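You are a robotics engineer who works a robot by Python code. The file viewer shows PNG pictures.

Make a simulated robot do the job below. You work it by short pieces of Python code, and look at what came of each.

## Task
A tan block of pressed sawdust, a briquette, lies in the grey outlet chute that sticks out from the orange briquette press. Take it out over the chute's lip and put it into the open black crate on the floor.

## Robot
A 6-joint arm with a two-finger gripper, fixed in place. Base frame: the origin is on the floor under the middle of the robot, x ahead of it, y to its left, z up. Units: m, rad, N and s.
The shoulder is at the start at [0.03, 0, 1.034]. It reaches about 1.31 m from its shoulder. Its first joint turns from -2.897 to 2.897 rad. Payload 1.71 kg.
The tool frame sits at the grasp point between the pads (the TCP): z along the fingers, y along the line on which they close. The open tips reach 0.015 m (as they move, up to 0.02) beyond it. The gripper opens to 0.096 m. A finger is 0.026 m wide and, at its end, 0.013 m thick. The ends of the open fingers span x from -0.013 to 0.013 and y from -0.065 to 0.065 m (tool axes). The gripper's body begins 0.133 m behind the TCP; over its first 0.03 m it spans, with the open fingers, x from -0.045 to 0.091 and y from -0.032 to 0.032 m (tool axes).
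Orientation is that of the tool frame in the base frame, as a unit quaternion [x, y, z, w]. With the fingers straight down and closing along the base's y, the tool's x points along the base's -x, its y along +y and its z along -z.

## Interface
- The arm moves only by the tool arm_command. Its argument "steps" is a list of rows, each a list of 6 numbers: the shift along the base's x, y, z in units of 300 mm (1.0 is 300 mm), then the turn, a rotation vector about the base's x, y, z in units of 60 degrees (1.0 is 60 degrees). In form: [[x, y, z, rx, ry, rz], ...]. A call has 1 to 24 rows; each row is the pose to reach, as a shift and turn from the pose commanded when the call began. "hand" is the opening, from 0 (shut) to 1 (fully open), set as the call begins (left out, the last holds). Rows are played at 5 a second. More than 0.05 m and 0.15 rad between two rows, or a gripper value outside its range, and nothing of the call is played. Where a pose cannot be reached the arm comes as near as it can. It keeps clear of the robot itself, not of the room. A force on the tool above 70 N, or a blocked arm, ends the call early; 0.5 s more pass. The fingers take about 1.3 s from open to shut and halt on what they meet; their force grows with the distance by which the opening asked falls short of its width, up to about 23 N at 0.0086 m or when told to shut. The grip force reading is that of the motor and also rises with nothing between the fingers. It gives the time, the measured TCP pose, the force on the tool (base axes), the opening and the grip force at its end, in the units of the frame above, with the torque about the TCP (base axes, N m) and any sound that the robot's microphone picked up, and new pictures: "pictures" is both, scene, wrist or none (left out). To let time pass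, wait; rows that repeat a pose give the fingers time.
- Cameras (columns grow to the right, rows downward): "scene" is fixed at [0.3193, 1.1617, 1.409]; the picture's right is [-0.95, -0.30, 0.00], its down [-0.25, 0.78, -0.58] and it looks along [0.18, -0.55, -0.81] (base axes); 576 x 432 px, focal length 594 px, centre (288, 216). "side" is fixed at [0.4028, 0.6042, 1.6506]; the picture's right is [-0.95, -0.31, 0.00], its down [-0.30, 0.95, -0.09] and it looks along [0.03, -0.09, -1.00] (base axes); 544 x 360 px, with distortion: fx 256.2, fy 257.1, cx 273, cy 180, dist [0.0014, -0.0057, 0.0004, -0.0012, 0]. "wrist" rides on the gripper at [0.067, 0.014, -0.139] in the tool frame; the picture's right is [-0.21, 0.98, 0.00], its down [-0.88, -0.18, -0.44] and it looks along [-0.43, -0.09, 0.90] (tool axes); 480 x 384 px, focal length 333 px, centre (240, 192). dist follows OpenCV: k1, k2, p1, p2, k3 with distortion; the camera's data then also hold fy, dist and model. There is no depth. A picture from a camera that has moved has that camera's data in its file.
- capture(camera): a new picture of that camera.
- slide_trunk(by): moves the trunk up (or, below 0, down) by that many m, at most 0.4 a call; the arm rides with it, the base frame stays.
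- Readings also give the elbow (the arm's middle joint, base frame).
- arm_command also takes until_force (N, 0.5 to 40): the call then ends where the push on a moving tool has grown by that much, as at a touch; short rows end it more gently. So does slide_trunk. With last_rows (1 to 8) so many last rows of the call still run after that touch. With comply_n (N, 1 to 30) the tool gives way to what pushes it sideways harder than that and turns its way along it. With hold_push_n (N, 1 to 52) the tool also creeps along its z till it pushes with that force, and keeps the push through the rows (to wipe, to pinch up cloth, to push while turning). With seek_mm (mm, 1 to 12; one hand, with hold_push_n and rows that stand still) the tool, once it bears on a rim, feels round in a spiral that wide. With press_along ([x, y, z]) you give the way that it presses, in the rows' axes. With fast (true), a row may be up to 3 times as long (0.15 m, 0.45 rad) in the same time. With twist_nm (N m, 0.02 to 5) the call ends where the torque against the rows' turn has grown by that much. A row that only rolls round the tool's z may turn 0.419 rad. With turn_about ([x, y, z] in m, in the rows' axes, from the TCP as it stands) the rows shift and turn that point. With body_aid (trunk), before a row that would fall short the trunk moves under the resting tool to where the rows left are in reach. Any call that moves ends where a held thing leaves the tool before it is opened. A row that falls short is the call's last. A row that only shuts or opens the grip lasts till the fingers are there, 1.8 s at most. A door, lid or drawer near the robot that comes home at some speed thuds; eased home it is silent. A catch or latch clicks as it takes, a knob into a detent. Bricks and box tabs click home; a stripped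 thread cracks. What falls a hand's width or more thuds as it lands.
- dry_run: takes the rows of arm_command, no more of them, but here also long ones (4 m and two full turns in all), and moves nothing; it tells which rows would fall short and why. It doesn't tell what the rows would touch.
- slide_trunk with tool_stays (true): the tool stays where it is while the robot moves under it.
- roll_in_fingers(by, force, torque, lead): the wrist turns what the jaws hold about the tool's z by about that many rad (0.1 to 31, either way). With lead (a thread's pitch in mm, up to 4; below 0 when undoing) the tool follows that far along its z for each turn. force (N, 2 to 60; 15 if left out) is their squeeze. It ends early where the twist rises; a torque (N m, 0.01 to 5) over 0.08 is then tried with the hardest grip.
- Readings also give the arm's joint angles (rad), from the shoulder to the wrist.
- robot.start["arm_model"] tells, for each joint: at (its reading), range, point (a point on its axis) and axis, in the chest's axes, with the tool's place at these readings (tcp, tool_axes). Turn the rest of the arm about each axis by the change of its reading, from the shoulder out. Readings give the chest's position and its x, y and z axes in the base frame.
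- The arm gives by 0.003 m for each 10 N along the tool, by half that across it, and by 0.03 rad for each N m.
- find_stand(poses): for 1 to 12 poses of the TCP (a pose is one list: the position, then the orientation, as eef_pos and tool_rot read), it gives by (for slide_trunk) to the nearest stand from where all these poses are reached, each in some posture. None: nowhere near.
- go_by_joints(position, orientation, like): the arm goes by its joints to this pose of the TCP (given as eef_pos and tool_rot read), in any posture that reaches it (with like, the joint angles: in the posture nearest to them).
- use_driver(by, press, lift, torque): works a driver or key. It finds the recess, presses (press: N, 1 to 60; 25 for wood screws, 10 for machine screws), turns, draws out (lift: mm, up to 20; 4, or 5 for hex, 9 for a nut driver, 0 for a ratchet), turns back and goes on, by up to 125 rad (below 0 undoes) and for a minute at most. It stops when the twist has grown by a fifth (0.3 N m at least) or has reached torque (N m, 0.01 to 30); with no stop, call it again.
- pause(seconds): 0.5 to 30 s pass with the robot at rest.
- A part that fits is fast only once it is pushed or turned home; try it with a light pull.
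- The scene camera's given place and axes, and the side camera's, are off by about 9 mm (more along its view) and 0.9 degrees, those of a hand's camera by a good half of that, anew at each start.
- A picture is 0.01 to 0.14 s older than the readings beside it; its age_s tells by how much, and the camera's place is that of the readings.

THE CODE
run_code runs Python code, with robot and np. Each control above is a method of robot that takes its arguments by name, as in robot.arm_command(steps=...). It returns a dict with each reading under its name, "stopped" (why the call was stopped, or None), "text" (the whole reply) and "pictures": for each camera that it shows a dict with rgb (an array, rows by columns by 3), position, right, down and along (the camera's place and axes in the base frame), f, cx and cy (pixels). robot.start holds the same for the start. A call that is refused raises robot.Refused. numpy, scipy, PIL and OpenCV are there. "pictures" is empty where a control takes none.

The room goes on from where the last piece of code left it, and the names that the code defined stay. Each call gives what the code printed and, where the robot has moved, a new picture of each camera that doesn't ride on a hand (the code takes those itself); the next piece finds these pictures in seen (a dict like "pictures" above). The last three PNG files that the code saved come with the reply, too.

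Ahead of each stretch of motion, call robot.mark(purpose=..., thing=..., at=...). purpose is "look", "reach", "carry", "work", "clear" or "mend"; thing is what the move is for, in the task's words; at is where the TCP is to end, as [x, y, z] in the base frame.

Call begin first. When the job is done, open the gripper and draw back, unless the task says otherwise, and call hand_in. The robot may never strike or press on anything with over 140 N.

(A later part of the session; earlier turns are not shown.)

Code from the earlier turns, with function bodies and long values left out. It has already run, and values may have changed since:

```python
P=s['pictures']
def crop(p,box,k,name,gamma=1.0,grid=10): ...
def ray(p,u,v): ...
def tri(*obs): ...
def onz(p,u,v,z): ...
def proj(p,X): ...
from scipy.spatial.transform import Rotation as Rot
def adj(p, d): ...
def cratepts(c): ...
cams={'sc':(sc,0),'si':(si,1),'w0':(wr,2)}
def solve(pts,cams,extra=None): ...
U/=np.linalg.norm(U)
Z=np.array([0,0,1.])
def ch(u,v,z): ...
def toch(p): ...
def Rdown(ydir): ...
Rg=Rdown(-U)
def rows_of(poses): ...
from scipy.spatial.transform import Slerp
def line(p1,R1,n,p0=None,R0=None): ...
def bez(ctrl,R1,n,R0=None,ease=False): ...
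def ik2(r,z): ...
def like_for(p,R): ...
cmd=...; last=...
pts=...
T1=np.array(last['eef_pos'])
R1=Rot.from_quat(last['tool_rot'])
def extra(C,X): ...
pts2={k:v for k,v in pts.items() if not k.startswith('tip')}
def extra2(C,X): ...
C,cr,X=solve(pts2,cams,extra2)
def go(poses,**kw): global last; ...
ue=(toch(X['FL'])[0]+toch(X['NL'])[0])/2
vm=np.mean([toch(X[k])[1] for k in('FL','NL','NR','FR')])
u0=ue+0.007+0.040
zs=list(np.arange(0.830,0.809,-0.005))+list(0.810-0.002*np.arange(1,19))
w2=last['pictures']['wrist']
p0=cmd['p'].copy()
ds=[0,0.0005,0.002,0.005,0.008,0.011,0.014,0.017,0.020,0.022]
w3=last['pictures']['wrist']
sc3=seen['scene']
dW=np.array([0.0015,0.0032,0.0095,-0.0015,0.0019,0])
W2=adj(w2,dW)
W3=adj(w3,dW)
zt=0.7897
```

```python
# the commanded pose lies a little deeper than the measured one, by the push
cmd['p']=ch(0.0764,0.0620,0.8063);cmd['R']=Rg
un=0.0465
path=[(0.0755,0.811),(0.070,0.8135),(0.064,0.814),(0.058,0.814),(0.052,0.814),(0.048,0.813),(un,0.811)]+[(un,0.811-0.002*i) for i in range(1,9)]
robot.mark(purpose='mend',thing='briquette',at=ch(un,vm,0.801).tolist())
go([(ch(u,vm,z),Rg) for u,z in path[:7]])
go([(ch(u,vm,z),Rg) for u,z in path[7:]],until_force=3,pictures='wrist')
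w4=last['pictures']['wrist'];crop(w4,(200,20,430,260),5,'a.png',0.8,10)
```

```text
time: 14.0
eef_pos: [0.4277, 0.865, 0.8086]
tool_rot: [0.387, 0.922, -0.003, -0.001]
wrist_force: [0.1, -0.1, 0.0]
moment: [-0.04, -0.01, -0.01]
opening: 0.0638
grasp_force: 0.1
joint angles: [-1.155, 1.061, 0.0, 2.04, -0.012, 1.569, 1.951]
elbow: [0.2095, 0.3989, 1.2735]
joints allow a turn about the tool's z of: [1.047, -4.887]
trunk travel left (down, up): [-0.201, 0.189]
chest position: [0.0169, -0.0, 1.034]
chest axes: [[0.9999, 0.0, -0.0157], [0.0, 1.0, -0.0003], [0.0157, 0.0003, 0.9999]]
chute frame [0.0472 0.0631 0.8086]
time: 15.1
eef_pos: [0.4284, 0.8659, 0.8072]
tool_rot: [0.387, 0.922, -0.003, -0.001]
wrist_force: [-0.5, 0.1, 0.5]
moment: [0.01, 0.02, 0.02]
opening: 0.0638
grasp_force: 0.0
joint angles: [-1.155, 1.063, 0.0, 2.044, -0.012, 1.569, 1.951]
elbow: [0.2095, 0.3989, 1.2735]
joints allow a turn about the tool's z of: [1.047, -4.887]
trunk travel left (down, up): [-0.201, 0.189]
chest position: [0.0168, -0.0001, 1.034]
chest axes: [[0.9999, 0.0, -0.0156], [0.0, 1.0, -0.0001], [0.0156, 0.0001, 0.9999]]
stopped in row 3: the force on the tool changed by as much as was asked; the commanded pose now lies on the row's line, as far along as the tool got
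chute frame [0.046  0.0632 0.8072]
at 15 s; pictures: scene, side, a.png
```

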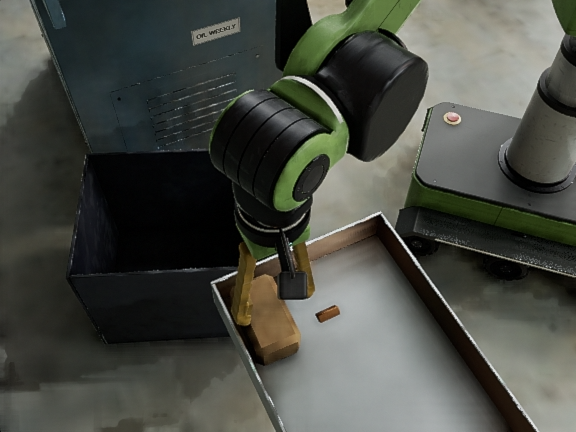

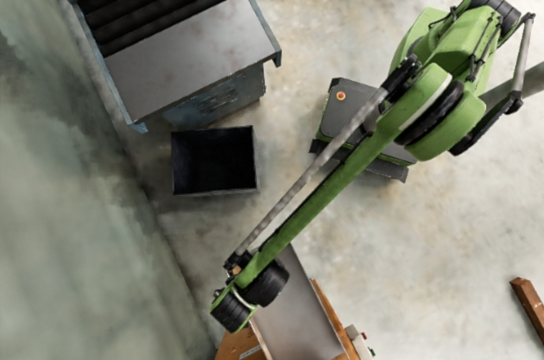

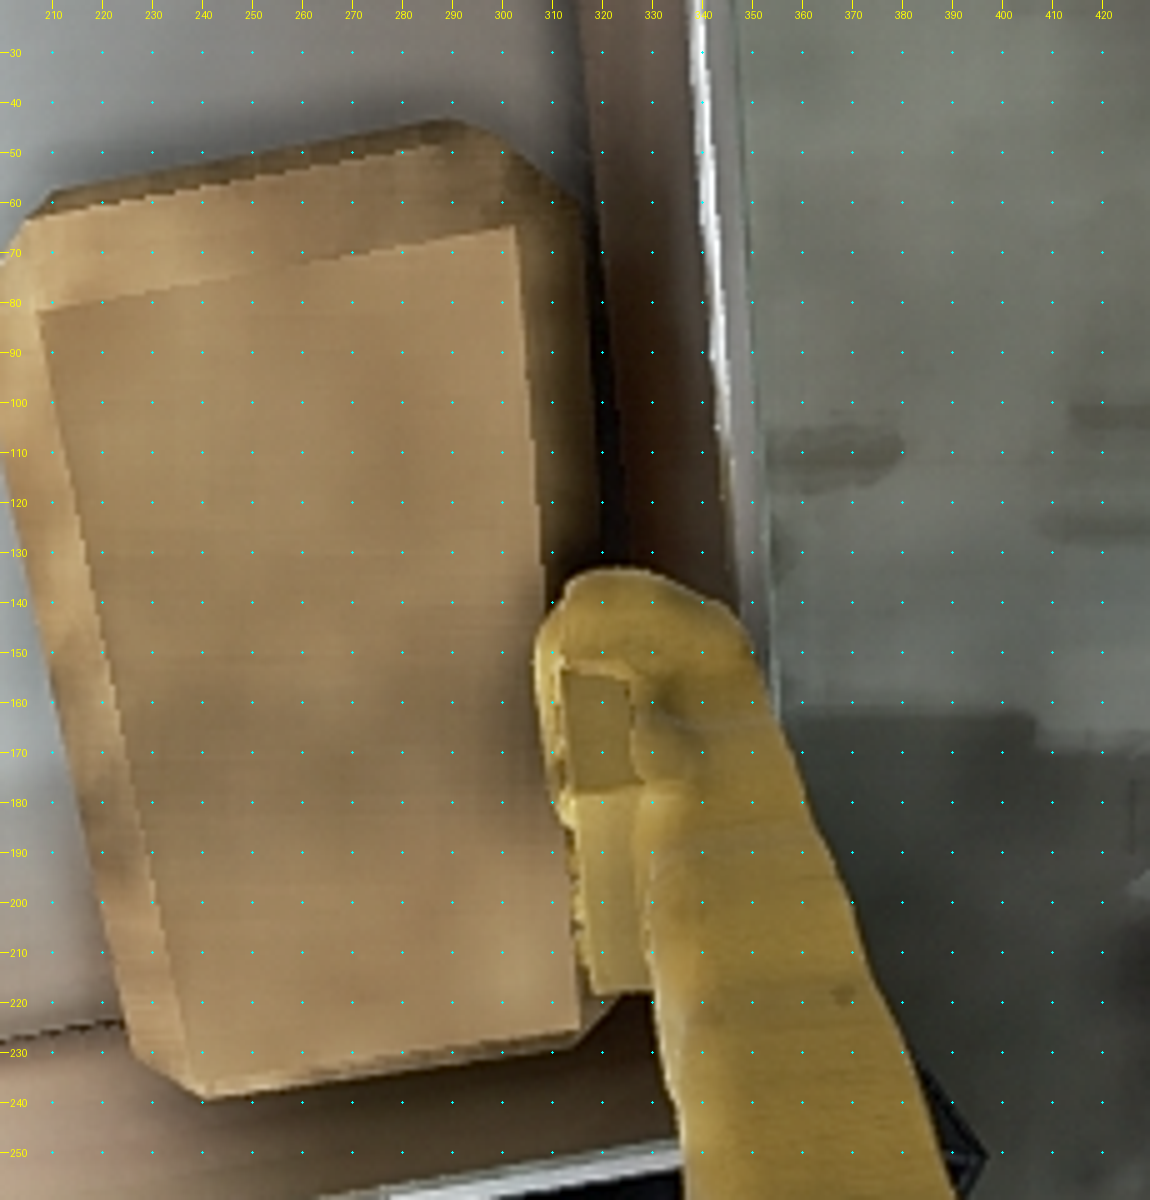

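```python
sc4=seen['scene']
crop(sc4,(210,270,310,370),10,'b.png',0.6,10)
W4=adj(w4,dW)
for n,(u,v) in dict(NL=(302.5,65),NR=(207,82),FL=(315,225),FR=(238,236.5),wallin1=(338,40),wallin2=(347,135),wallout=(353.5,135),tipin=(306.5,153)).items(): print(n,toch(onz(W4,u,v,zt)).round(4))
```

```text
NL [0.0107 0.1032 0.7897]
NR [0.0521 0.1047 0.7897]
FL [0.014  0.0224 0.7897]
FR [0.0555 0.0235 0.7897]
wallin1 [-0.0048  0.1098  0.7897]
wallin2 [-0.0058  0.0685  0.7897]
wallout [-0.0087  0.0679  0.7897]
tipin [0.0137 0.0635 0.7897]
at 15 s; pictures: b.png
```

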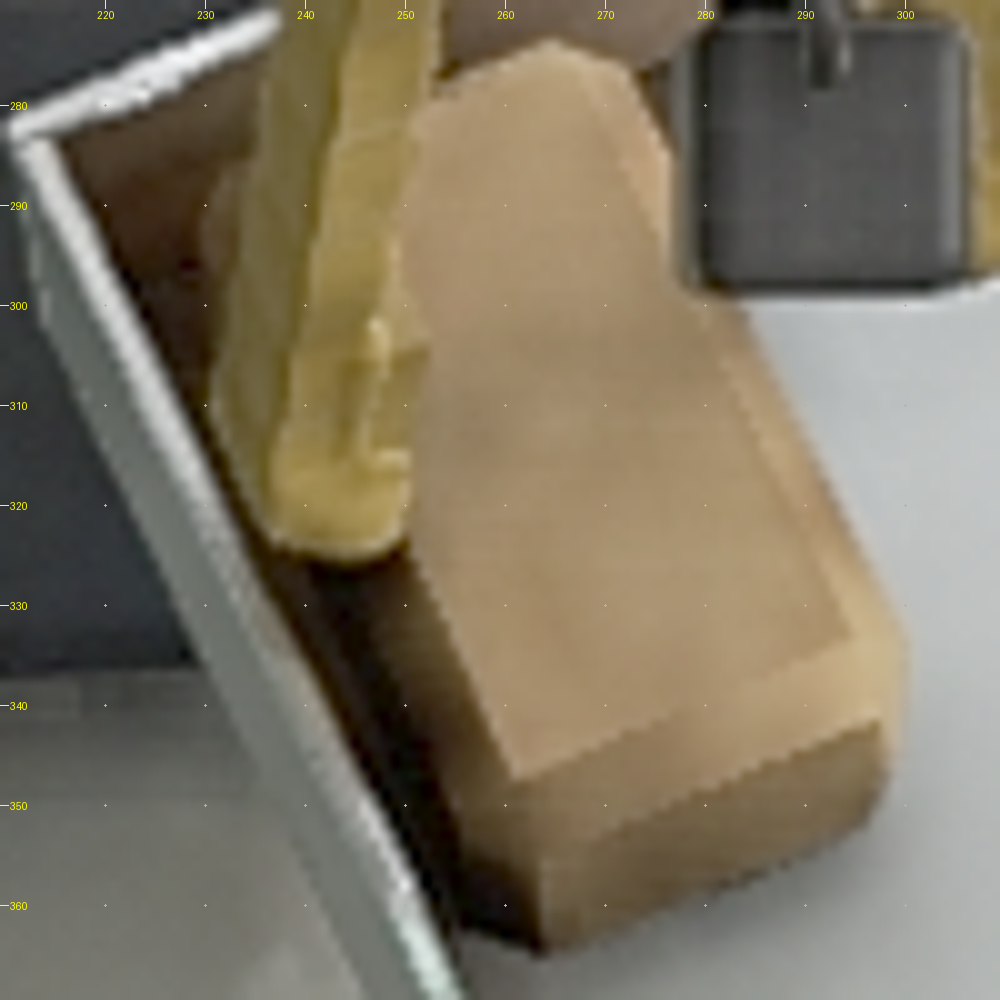

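```python
cmd['R']=Rg;p0=cmd['p'].copy()
path=[(-0.0015,0.0003),(-0.0027,0)]+[(-0.0027,-0.0015*i) for i in range(1,9)]
robot.mark(purpose='mend',thing='briquette',at=(p0-0.0027*U-0.005*Z).tolist())
go([(p0+u*U+z*Z,Rg) for u,z in path],until_force=5,pictures='wrist')
w5=last['pictures']['wrist'];crop(w5,(200,20,430,260),5,'a.png',0.8,10)
sc5=robot.capture(camera='scene')['pictures']['scene'];crop(sc5,(210,270,310,370),10,'b.png',0.6,10)
```

```text
time: 16.6
eef_pos: [0.4303, 0.8665, 0.8077]
tool_rot: [0.388, 0.922, -0.001, -0.002]
wrist_force: [0.0, 0.7, 0.0]
moment: [-0.01, -0.01, -0.01]
opening: 0.0638
grasp_force: 0.0
joint angles: [-1.154, 1.066, 0.0, 2.042, -0.012, 1.566, 1.951]
elbow: [0.2053, 0.3988, 1.2753]
joints allow a turn about the tool's z of: [1.047, -4.887]
trunk travel left (down, up): [-0.201, 0.189]
chest position: [0.0168, -0.0001, 1.034]
chest axes: [[0.9999, 0.0, -0.0157], [0.0, 1.0, -0.0001], [0.0157, 0.0001, 0.9999]]
stopped in row 5: the force on the tool changed by as much as was asked; the commanded pose now lies on the row's line, as far along as the tool got
chute frame [0.0442 0.0623 0.8077]
at 17 s; pictures: scene, side, a.png, b.png
```

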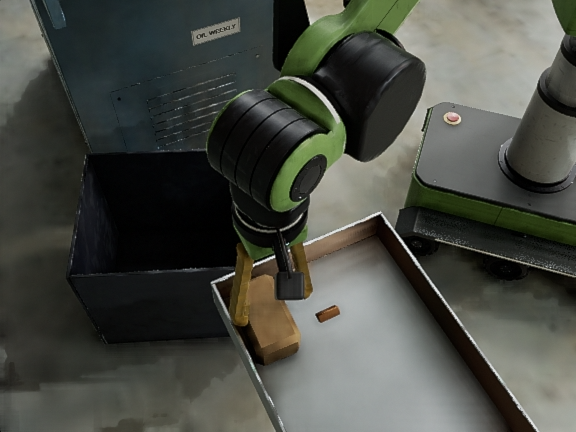

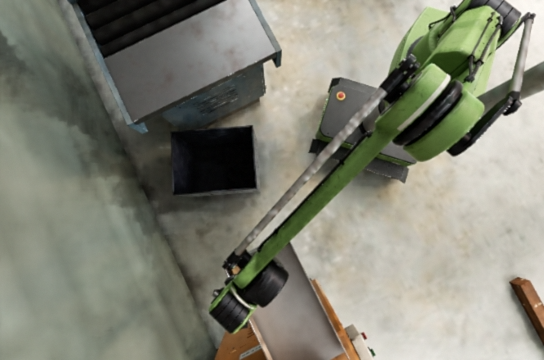

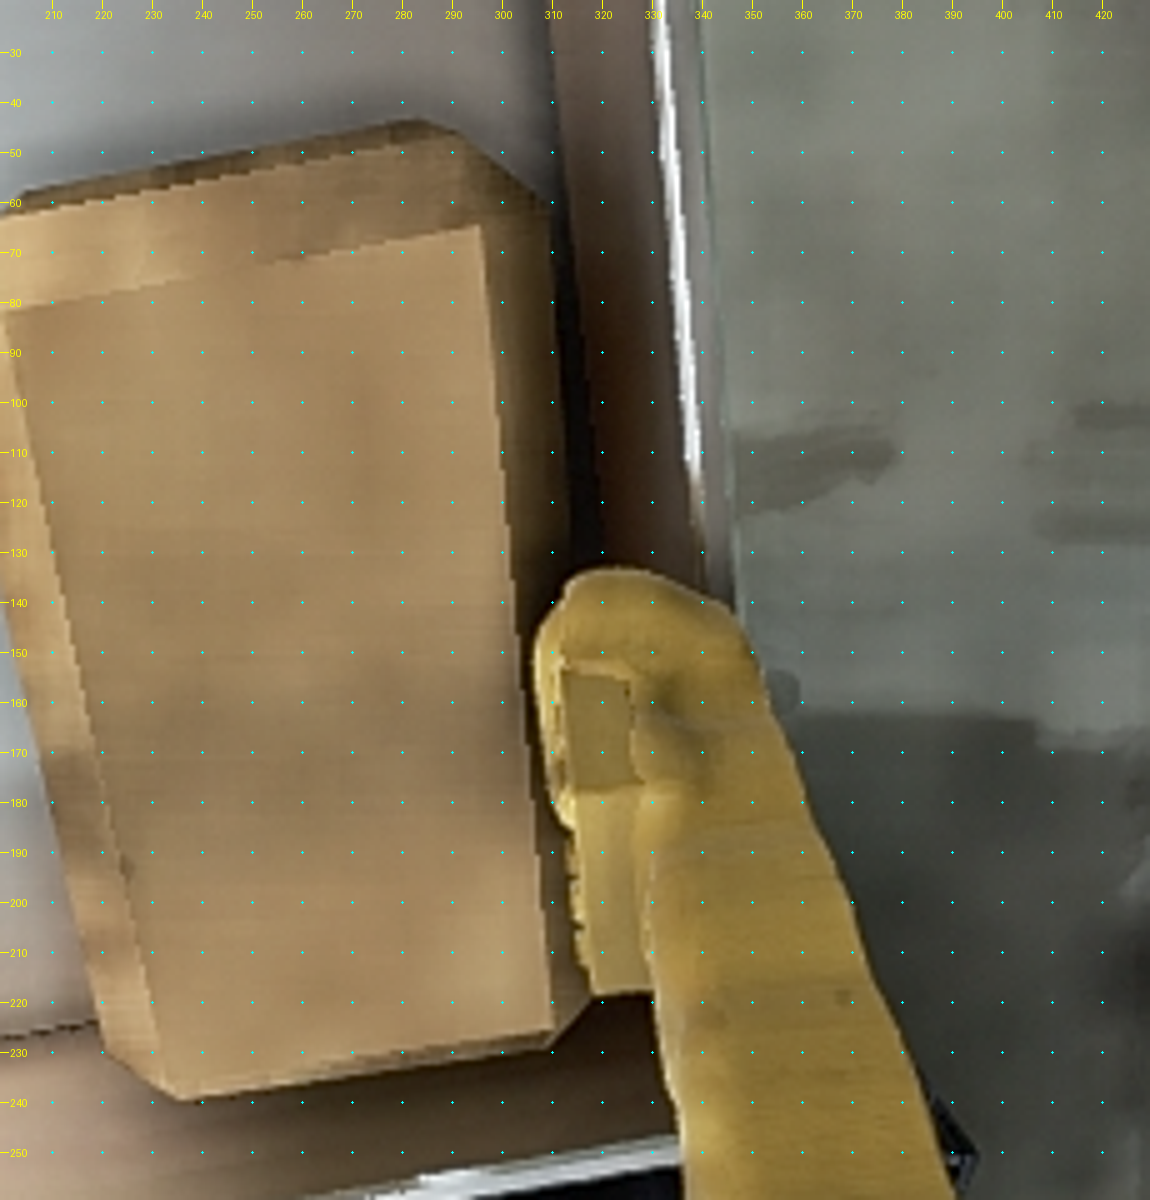

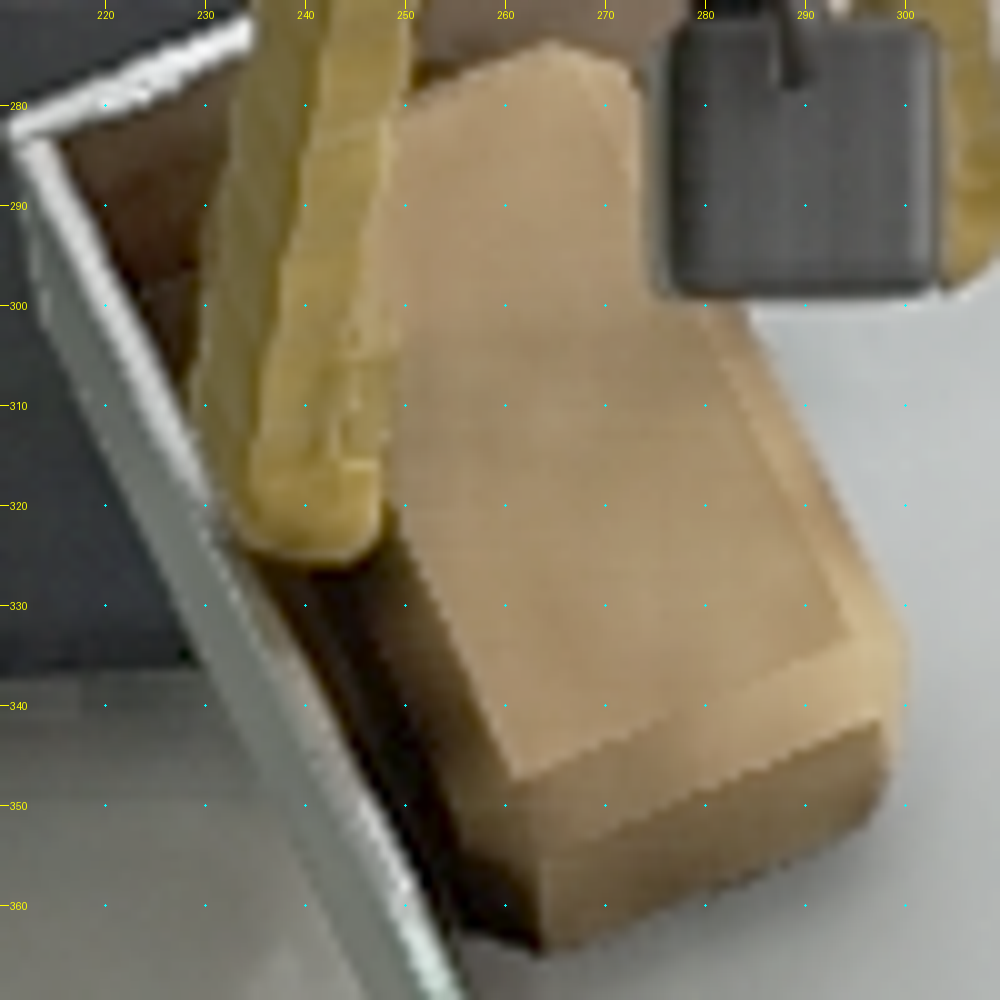

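```python
cmd['R']=Rg;p0=cmd['p'].copy()
robot.mark(purpose='work',thing='briquette',at=(p0+0.022*U).tolist())
ds=[0.0015,0.002,0.0025,0.0035,0.0055,0.008,0.0105,0.013,0.0155,0.018,0.0205,0.022]
go([(p0+d*U,Rg) for d in ds],hold_push_n=14,pictures='wrist')
w6=last['pictures']['wrist'];crop(w6,(130,10,430,260),4,'a.png',0.8,10)
sc6=robot.capture(camera='scene')['pictures']['scene'];crop(sc6,(195,250,355,390),7,'b.png',0.7,10)
```

```text
time: 19.4
eef_pos: [0.4144, 0.853, 0.8055]
tool_rot: [0.388, 0.922, 0.008, 0.003]
wrist_force: [3.8, 3.7, 14.4]
moment: [0.49, -0.46, 0.01]
opening: 0.0656
grasp_force: 4.9
joint angles: [-1.164, 1.021, 0.0, 2.096, -0.019, 1.548, 1.962]
elbow: [0.2014, 0.3903, 1.2951]
joints allow a turn about the tool's z of: [1.047, -4.887]
trunk travel left (down, up): [-0.201, 0.189]
chest position: [0.0166, -0.0007, 1.034]
chest axes: [[0.9999, 0.0, -0.0154], [0.0, 1.0, 0.0004], [0.0154, -0.0004, 0.9999]]
chute frame [0.0651 0.0638 0.8055]
at 19 s; pictures: scene, side, a.png, b.png
```

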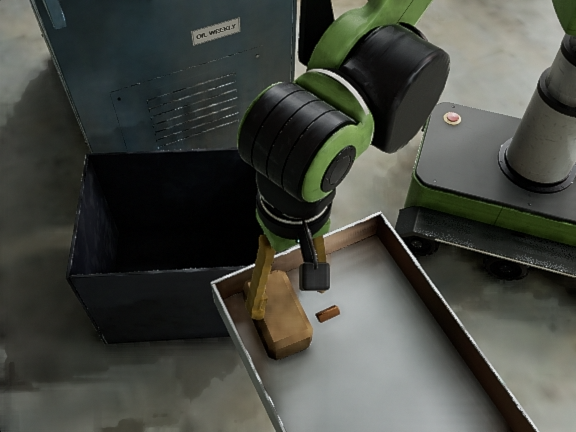

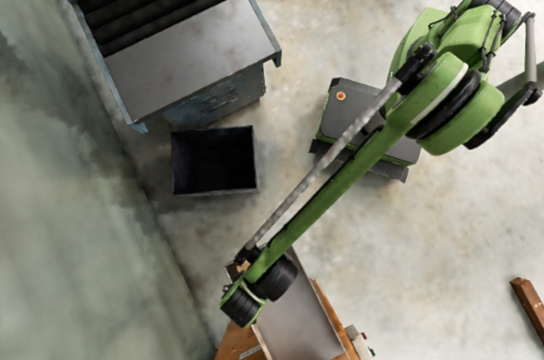

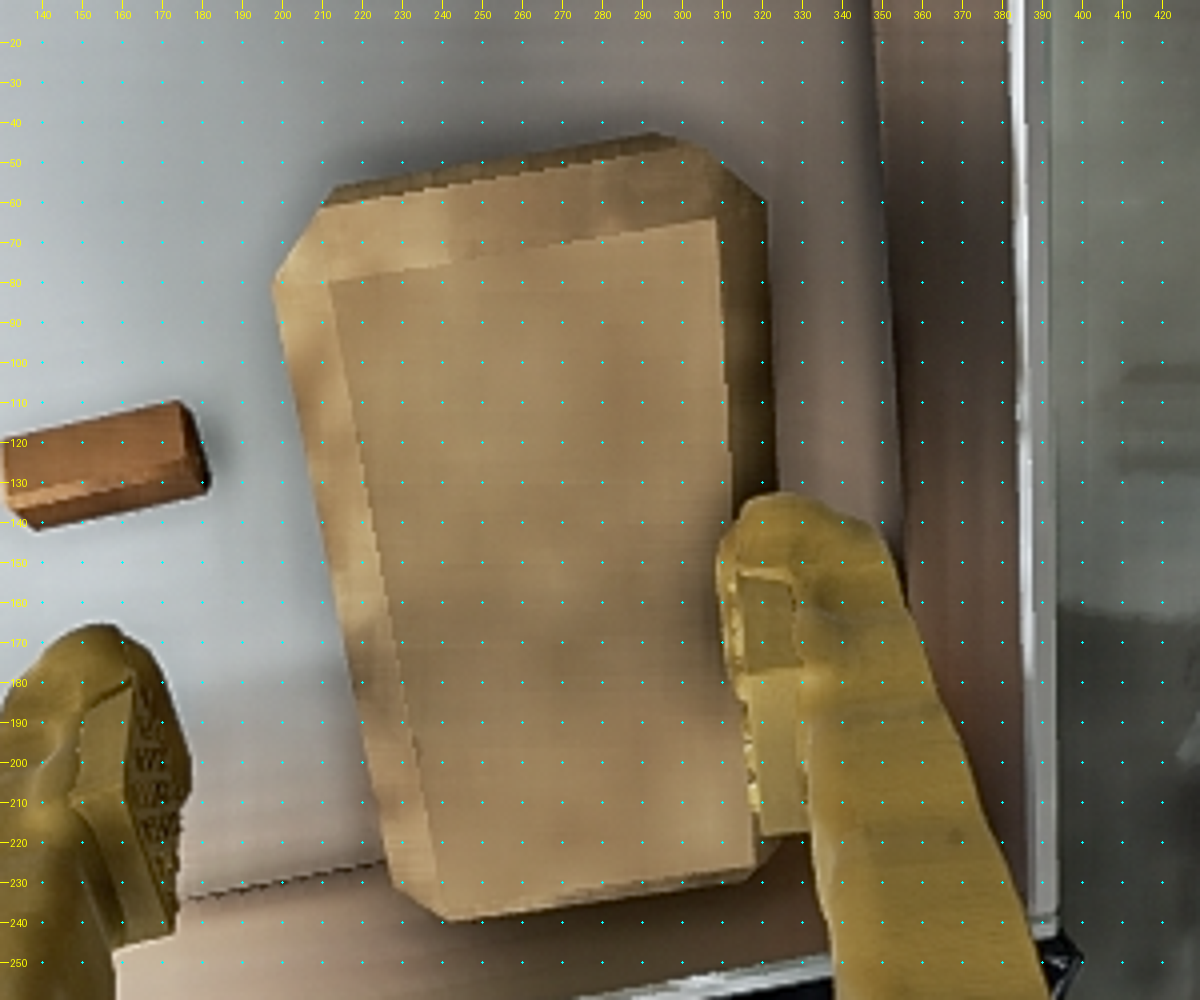

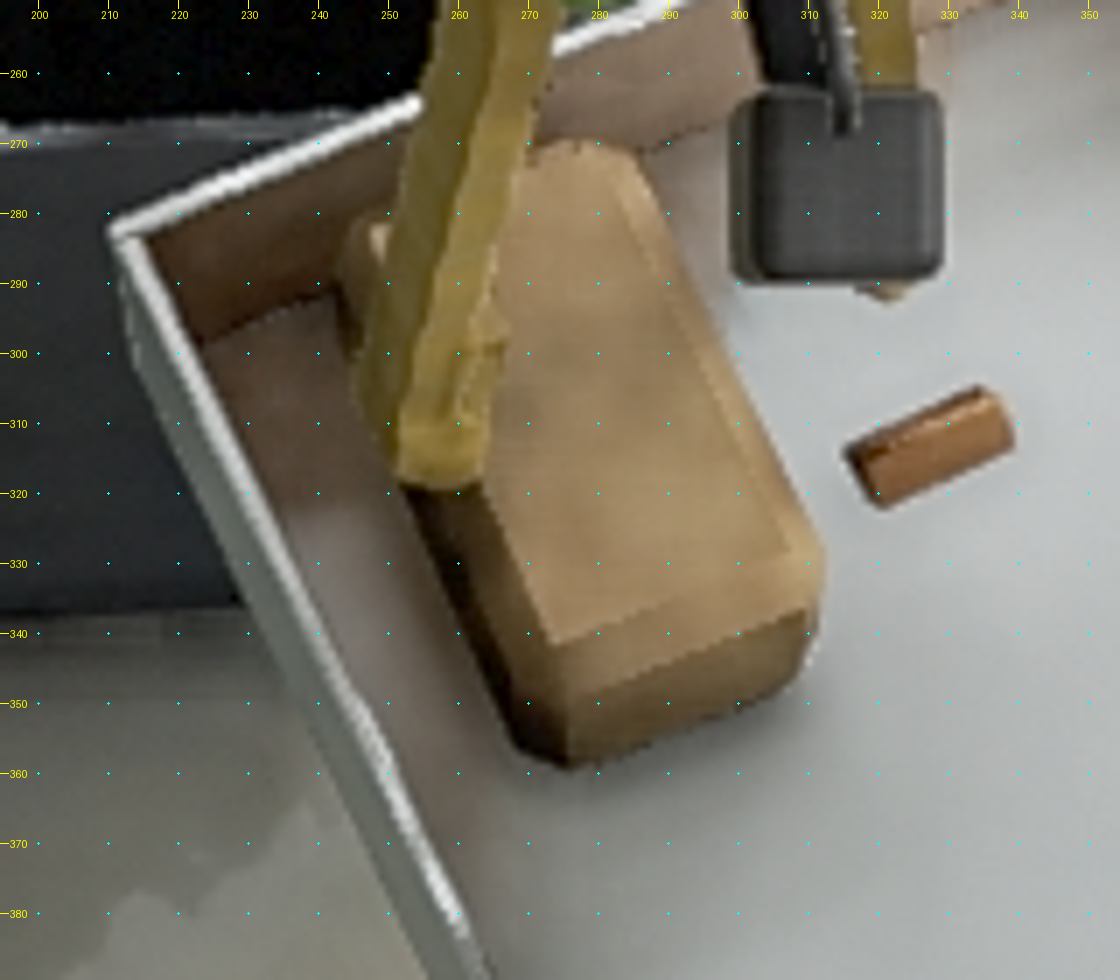

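```python
d=toch(onz(C['sc'],273.5,342,zt))-toch(onz(C['sc'],261,347.5,zt));print(d)
ub=0.0331+d[0];vb=0.063+d[1];print(ub,vb)
ug=ub+0.0005
cmd['p']=ch(0.0658,0.0625,0.8010);cmd['R']=Rg
robot.mark(purpose='reach',thing='briquette',at=ch(ug,vb,0.773).tolist())
path=[(0.0652,0.806),(0.063,0.810),(0.058,0.811),(0.053,0.811),(ug+0.001,0.810),(ug,0.808)]
go([(ch(u,vb,z),Rg) for u,z in path],pictures='wrist')
w7=last['pictures']['wrist'];crop(w7,(110,10,410,260),4,'a.png',0.8,10)
```

```text
[0.01533595 0.00022502 0.        ]
0.04843594593446353 0.06322501659651926
time: 21.1
eef_pos: [0.4253, 0.8631, 0.8073]
tool_rot: [0.388, 0.922, 0.001, 0.0]
wrist_force: [0.3, 0.2, 0.5]
moment: [0.02, 0.0, -0.01]
opening: 0.064
grasp_force: 0.1
joint angles: [-1.157, 1.056, 0.0, 2.053, -0.012, 1.566, 1.955]
elbow: [0.2019, 0.3966, 1.2793]
joints allow a turn about the tool's z of: [1.047, -4.887]
trunk travel left (down, up): [-0.201, 0.189]
chest position: [0.0168, -0.0001, 1.034]
chest axes: [[0.9999, 0.0, -0.0157], [0.0, 1.0, -0.0001], [0.0157, 0.0001, 0.9999]]
chute frame [0.0502 0.0634 0.8073]
at 21 s; pictures: scene, side, a.png
```

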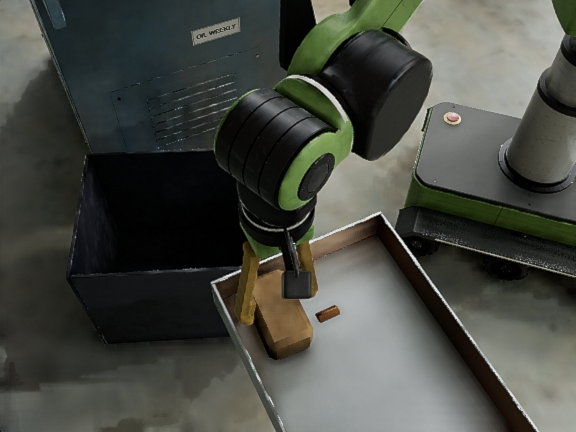

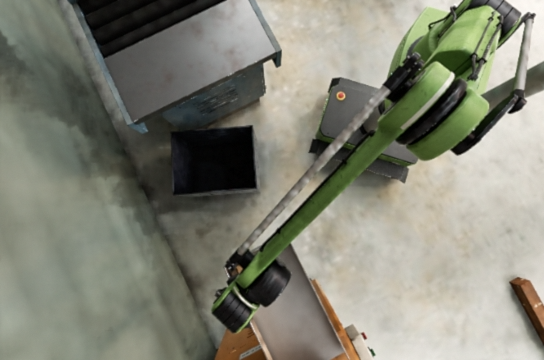

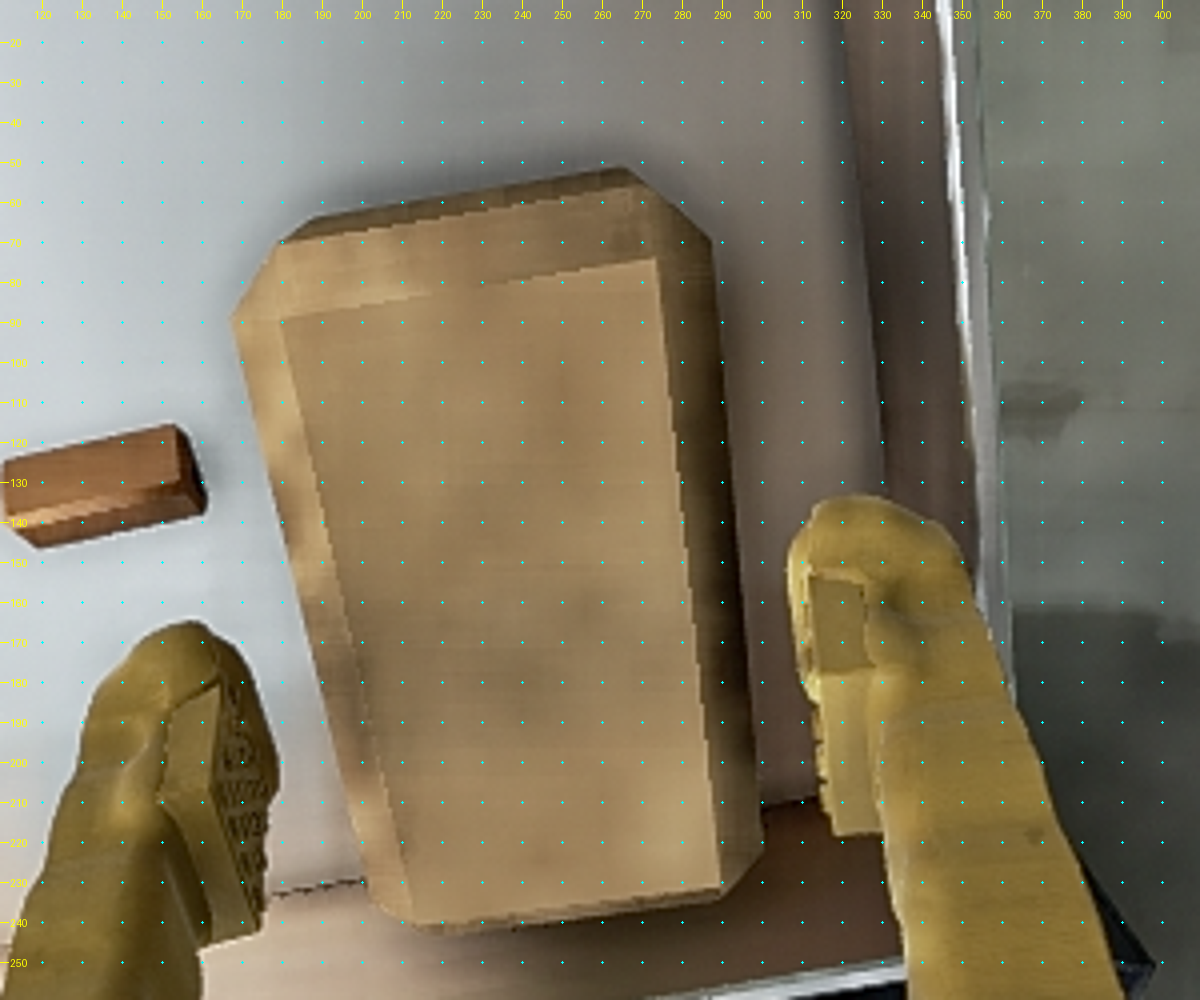

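```python
robot.mark(purpose='reach',thing='briquette',at=ch(ug,vb-0.001,0.773).tolist())
go([(ch(ug,vb-0.001,z),Rg) for z in np.linspace(0.803,0.773,7)],until_force=8)
if not last['stopped']:
    go([(cmd['p'],Rg)],hand=0.0,pictures='wrist')
    w8=last['pictures']['wrist'];crop(w8,(0,0,480,384),2,'a.png',0.8,20)
```

```text
time: 22.9
eef_pos: [0.426, 0.8642, 0.7715]
tool_rot: [0.388, 0.922, -0.001, 0.0]
wrist_force: [0.2, 0.2, 0.0]
moment: [0.01, 0.01, 0.02]
opening: 0.064
grasp_force: 0.4
joint angles: [-1.155, 1.098, 0.0, 2.094, -0.012, 1.567, 1.953]
elbow: [0.2059, 0.4048, 1.2624]
joints allow a turn about the tool's z of: [1.047, -4.887]
trunk travel left (down, up): [-0.201, 0.189]
chest position: [0.0168, -0.0, 1.034]
chest axes: [[0.9999, 0.0, -0.0157], [0.0, 1.0, -0.0003], [0.0157, 0.0003, 0.9999]]
chute frame [0.0489 0.0637 0.7715]
time: 24.1
eef_pos: [0.4257, 0.864, 0.7719]
tool_rot: [0.388, 0.922, 0.001, 0.0]
wrist_force: [-0.1, -0.4, 0.2]
mean force: [-0.21, -0.26, 0.34]
moment: [-0.05, 0.06, -0.02]
opening: 0.0619
grasp_force: 23.0
joint angles: [-1.155, 1.096, 0.0, 2.094, -0.012, 1.566, 1.953]
elbow: [0.209, 0.4051, 1.2588]
joints allow a turn about the tool's z of: [1.047, -4.887]
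trunk travel left (down, up): [-0.201, 0.189]
chest position: [0.0168, -0.0, 1.034]
chest axes: [[0.9999, 0.0, -0.0157], [0.0, 1.0, -0.0002], [0.0157, 0.0002, 0.9999]]
chute frame [0.0493 0.0637 0.7719]
at 24 s; pictures: scene, side, a.png
```

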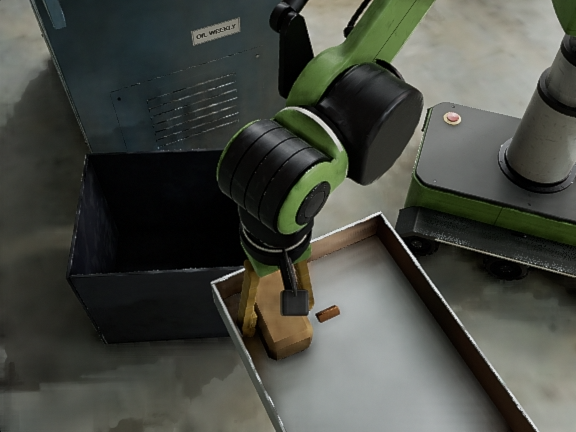

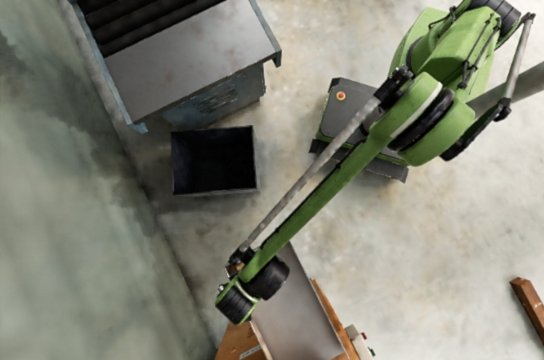

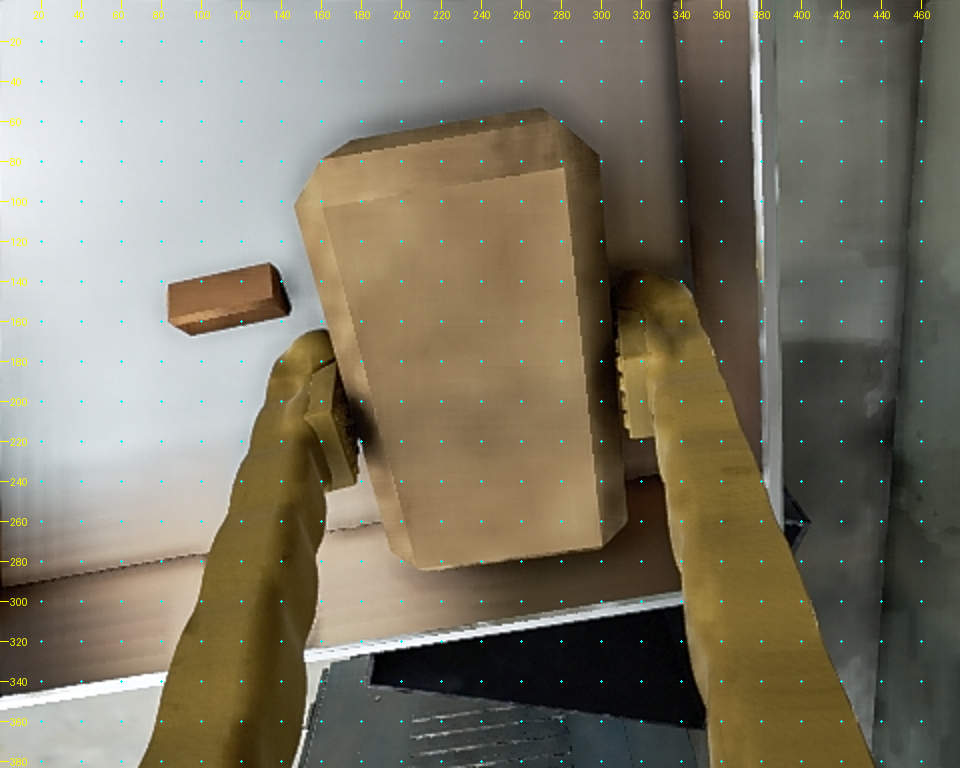

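```python
crop(P['side'],(100,20,300,150),6,'a.png',0.7,10)
crop(P['scene'],(20,0,120,80),8,'b.png',0.6,10)
crop(P['wrist'],(100,320,200,384),8,'c.png',0.6,10)
print('bracket',tri((C['sc'],65,26),(C['si'],147.5,131.5),(C['w0'],137,347)))
for z in (0.8,0.9,1.0): print(z,[onz(C['si'],u,v,z).round(3) for u,v in [(128,125),(133,122),(281,50),(275,54)]])
e1=np.array([np.cos(cr[2]),np.sin(cr[2]),0]);e2=np.array([-e1[1],e1[0],0]);cc=np.array([cr[0],cr[1],0]);Rc=Rdown(e1)
for a,b in [(-0.14,0.07),(-0.14,0.04),(-0.12,0.07),(-0.12,0.04),(-0.10,0.05)]:
  for tilt in (0,0.15,0.3):
    R_=Rot.from_rotvec(-tilt*e2)*Rc
    for z in np.arange(0.18,0.34,0.005):
        r=robot.find_stand(poses=[list(cc+a*e1+b*e2+z*Z)+list(R_.as_quat())])
        if r['by'] is not None:
            print(a,b,tilt,(cc+a*e1+b*e2).round(3),round(z,3),r['by']);break
```

```text
bracket (array([0.8646, 0.3276, 0.7147]), [0.1491, 0.1891, 0.3284])
0.8 [array([0.976, 0.506, 0.8  ]), array([0.963, 0.491, 0.8  ]), array([0.55 , 0.088, 0.8  ]), array([0.566, 0.109, 0.8  ])]
0.9 [array([0.91 , 0.518, 0.9  ]), array([0.898, 0.504, 0.9  ]), array([0.534, 0.148, 0.9  ]), array([0.548, 0.167, 0.9  ])]
1.0 [array([0.844, 0.53 , 1.   ]), array([0.834, 0.518, 1.   ]), array([0.517, 0.209, 1.   ]), array([0.529, 0.224, 1.   ])]
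-0.14 0.07 0 [0.632 0.503 0.   ] 0.215 -0.2
-0.14 0.07 0.15 [0.632 0.503 0.   ] 0.205 -0.2
-0.14 0.07 0.3 [0.632 0.503 0.   ] 0.205 -0.2
-0.14 0.04 0 [0.643 0.476 0.   ] 0.21 -0.2
-0.14 0.04 0.15 [0.643 0.476 0.   ] 0.2 -0.2
-0.14 0.04 0.3 [0.643 0.476 0.   ] 0.2 -0.2
-0.12 0.07 0 [0.651 0.511 0.   ] 0.225 -0.2
-0.12 0.07 0.15 [0.651 0.511 0.   ] 0.21 -0.2
-0.12 0.07 0.3 [0.651 0.511 0.   ] 0.21 -0.2
-0.12 0.04 0 [0.662 0.483 0.   ] 0.22 -0.2
-0.12 0.04 0.15 [0.662 0.483 0.   ] 0.21 -0.2
-0.12 0.04 0.3 [0.662 0.483 0.   ] 0.205 -0.2
-0.1 0.05 0 [0.677 0.5   0.   ] 0.23 -0.2
-0.1 0.05 0.15 [0.677 0.5   0.   ] 0.215 -0.2
-0.1 0.05 0.3 [0.677 0.5   0.   ] 0.21 -0.2
at 24 s; pictures: scene, side, a.png, b.png, c.png
```

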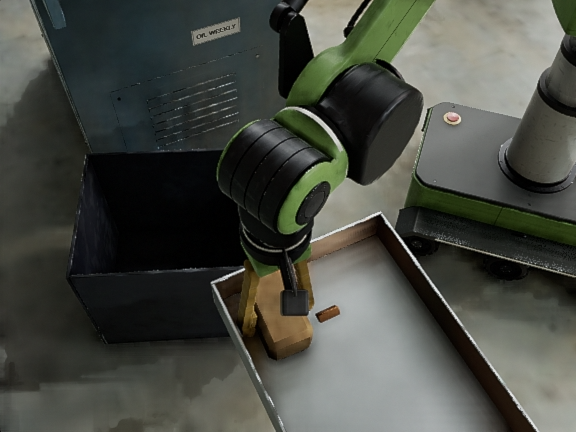

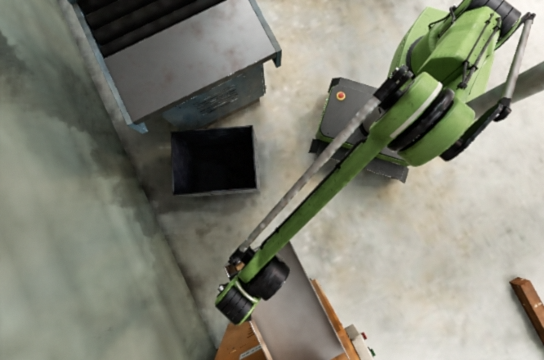

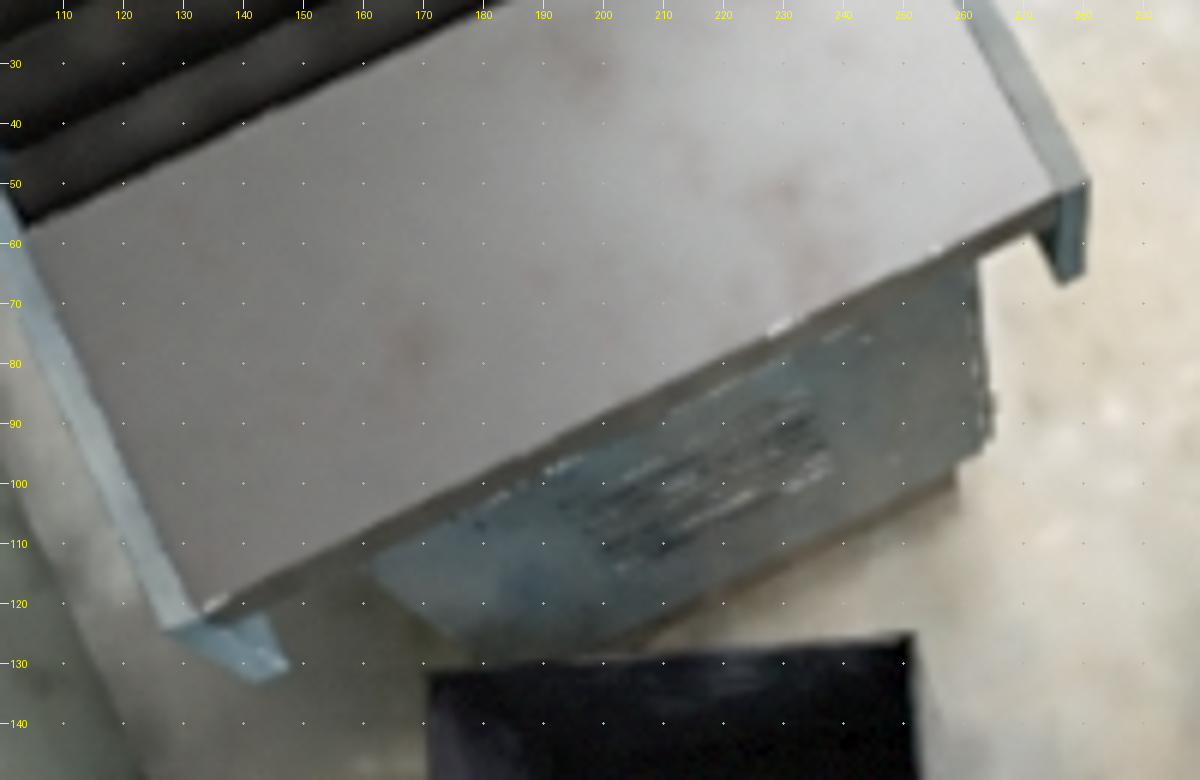

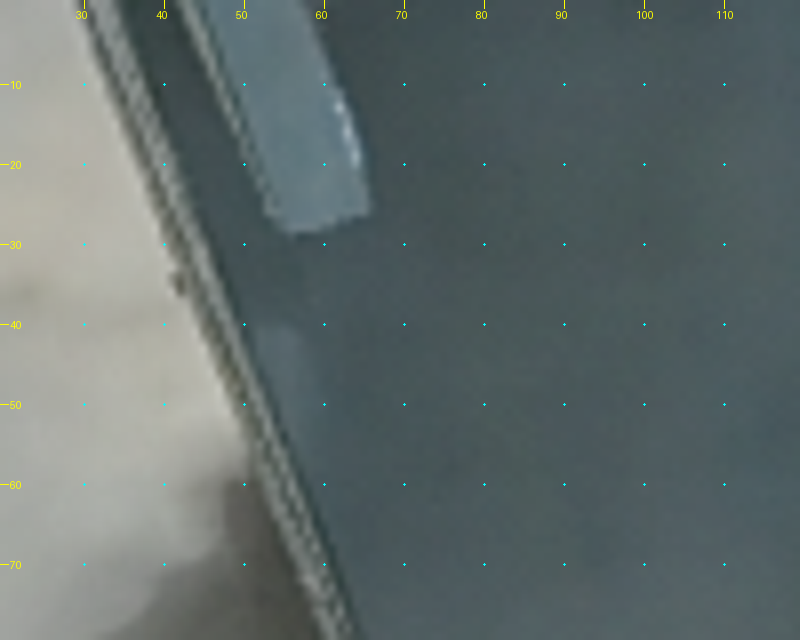

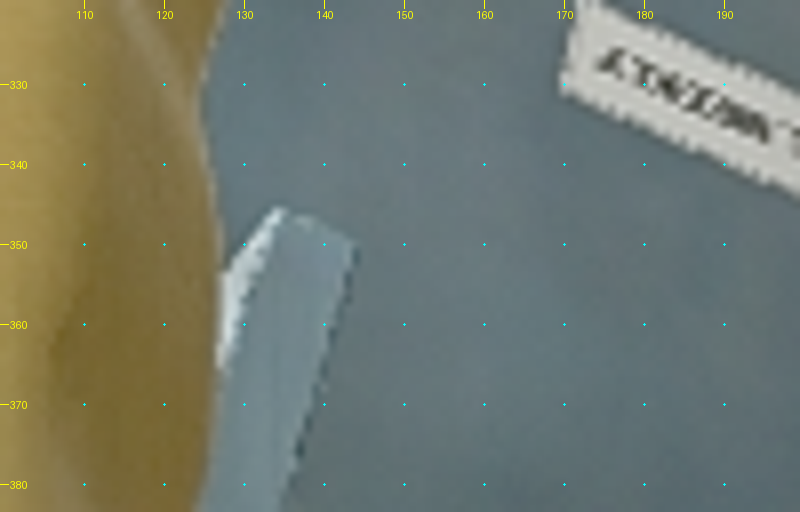

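```python
bf=tri((C['sc'],66,26),(C['si'],147.5,130.8));bn=tri((C['w0'],134.5,345.5),(C['si'],280.3,65))
print(bf,bn)
for z in (0.85,0.9,0.95,1.0): print(z,[onz(C['si'],u,v,z).round(3) for u,v in [(127,124.5),(281,49.5)]])
crop(seen['side'],(200,0,544,340),3,'a.png',0.6,20)
crop(seen['scene'],(200,0,440,340),3,'b.png',0.6,20)
T=np.array(last['eef_pos']);E=np.array(last['elbow'])
for n,p in dict(E=E,W=T+0.252*Z,S=np.array([0.03,0,1.034])).items(): print(n,proj(C['si'],p),proj(C['sc'],p))
```

```text
(array([0.9027, 0.5057, 0.8035]), [0.0009, 0.0009]) (array([0.536 , 0.1416, 0.8011]), [0.0009, 0.0009])
0.85 [array([0.946, 0.511, 0.85 ]), array([0.543, 0.117, 0.85 ])]
0.9 [array([0.913, 0.517, 0.9  ]), array([0.534, 0.147, 0.9  ])]
0.95 [array([0.88 , 0.523, 0.95 ]), array([0.526, 0.177, 0.95 ])]
1.0 [array([0.847, 0.529, 1.   ]), array([0.517, 0.207, 1.   ])]
E [430.39078923 119.19744405] [ 675.02019016 -309.41652263]
W [236.04492391 302.67280013] [277.59595081 180.55500848]
S [484.96740677  21.71316894] [ 704.29206257 -180.65346451]
at 24 s; pictures: a.png, b.png
```

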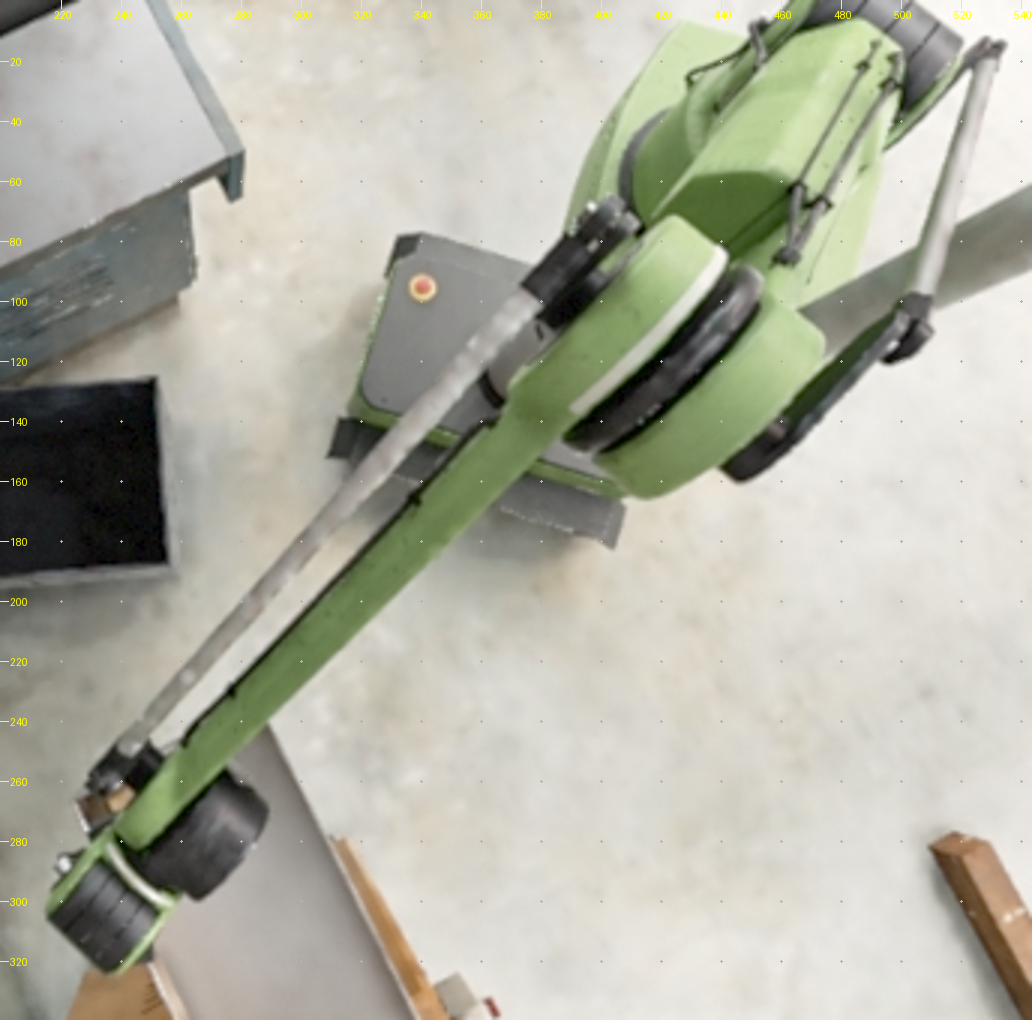

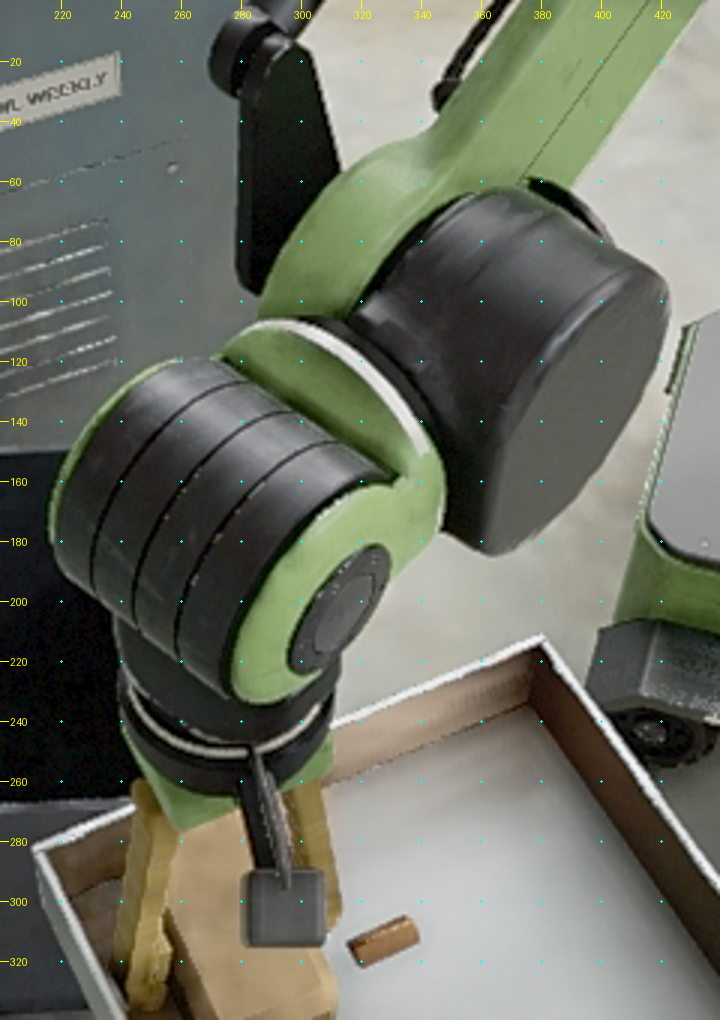

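```python
D=cc-0.135*e1+0.05*e2
for z in np.arange(0.2,0.24,0.002):
    if robot.find_stand(poses=[list(D+z*Z)+list(Rc.as_quat())])['by'] is not None: print(D,z);zr=z;break
p0=cmd['p'].copy()
from scipy.interpolate import PchipInterpolator
def carry_path():
    wp=[p0,ch(ug+0.001,0.066,0.80),ch(ug+0.002,0.066,0.835),ch(ug+0.002,0.045,0.862),ch(ug+0.003,0.0,0.872),ch(ug+0.008,-0.07,0.862),ch(0.075,-0.18,0.81),ch(0.115,-0.30,0.69),D+np.array([-0.012,0.022,0.53]),D+(zr+0.203)*Z]
    wp=np.array(wp);sL=np.r_[0,np.cumsum(np.linalg.norm(np.diff(wp,axis=0),axis=1))]
    f=PchipInterpolator(sL,wp);S=[];x=0;st=0.006
    while x<sL[-1]-1e-6:
        rem=sL[-1]-x;step=min(st,0.046,max(0.008,np.sqrt(0.018*rem)),rem);x+=step;S.append(x);st+=0.005
    sl=Slerp([0,1],Rot.concatenate([Rg,Rc]))
    return [(f(x),sl(np.clip((x-0.12)/(sL[-1]-0.2),0,1))) for x in S]
cp=carry_path();print(len(cp),toch(D))
for p,R in cp: print(toch(p).round(3),end=' ')
print()
print(robot.dry_run(steps=rows_of(cp[:24]))['text'])
```

```text
[0.64409526 0.48677198 0.        ] 0.21400000000000002
23 [ 0.15618515 -0.35882643  0.        ]
[0.049 0.063 0.779] [0.05  0.065 0.79 ] [0.05  0.066 0.806] [0.051 0.066 0.827] [0.051 0.058 0.851] [0.051 0.032 0.867] [ 0.052 -0.004  0.872] [ 0.055 -0.045  0.867] [ 0.059 -0.089  0.857] [ 0.065 -0.132  0.839] [ 0.073 -0.172  0.815] [ 0.082 -0.209  0.79 ] [ 0.092 -0.246  0.76 ] [ 0.103 -0.279  0.727] [ 0.115 -0.3    0.691] [ 0.127 -0.312  0.651] [ 0.136 -0.321  0.606] [ 0.145 -0.33   0.56 ] [ 0.152 -0.337  0.515] [ 0.155 -0.346  0.473] [ 0.156 -0.353  0.442] [ 0.156 -0.358  0.421] [ 0.156 -0.359  0.417] 
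every row is in reach
at 24 s; pictures: scene, side
```

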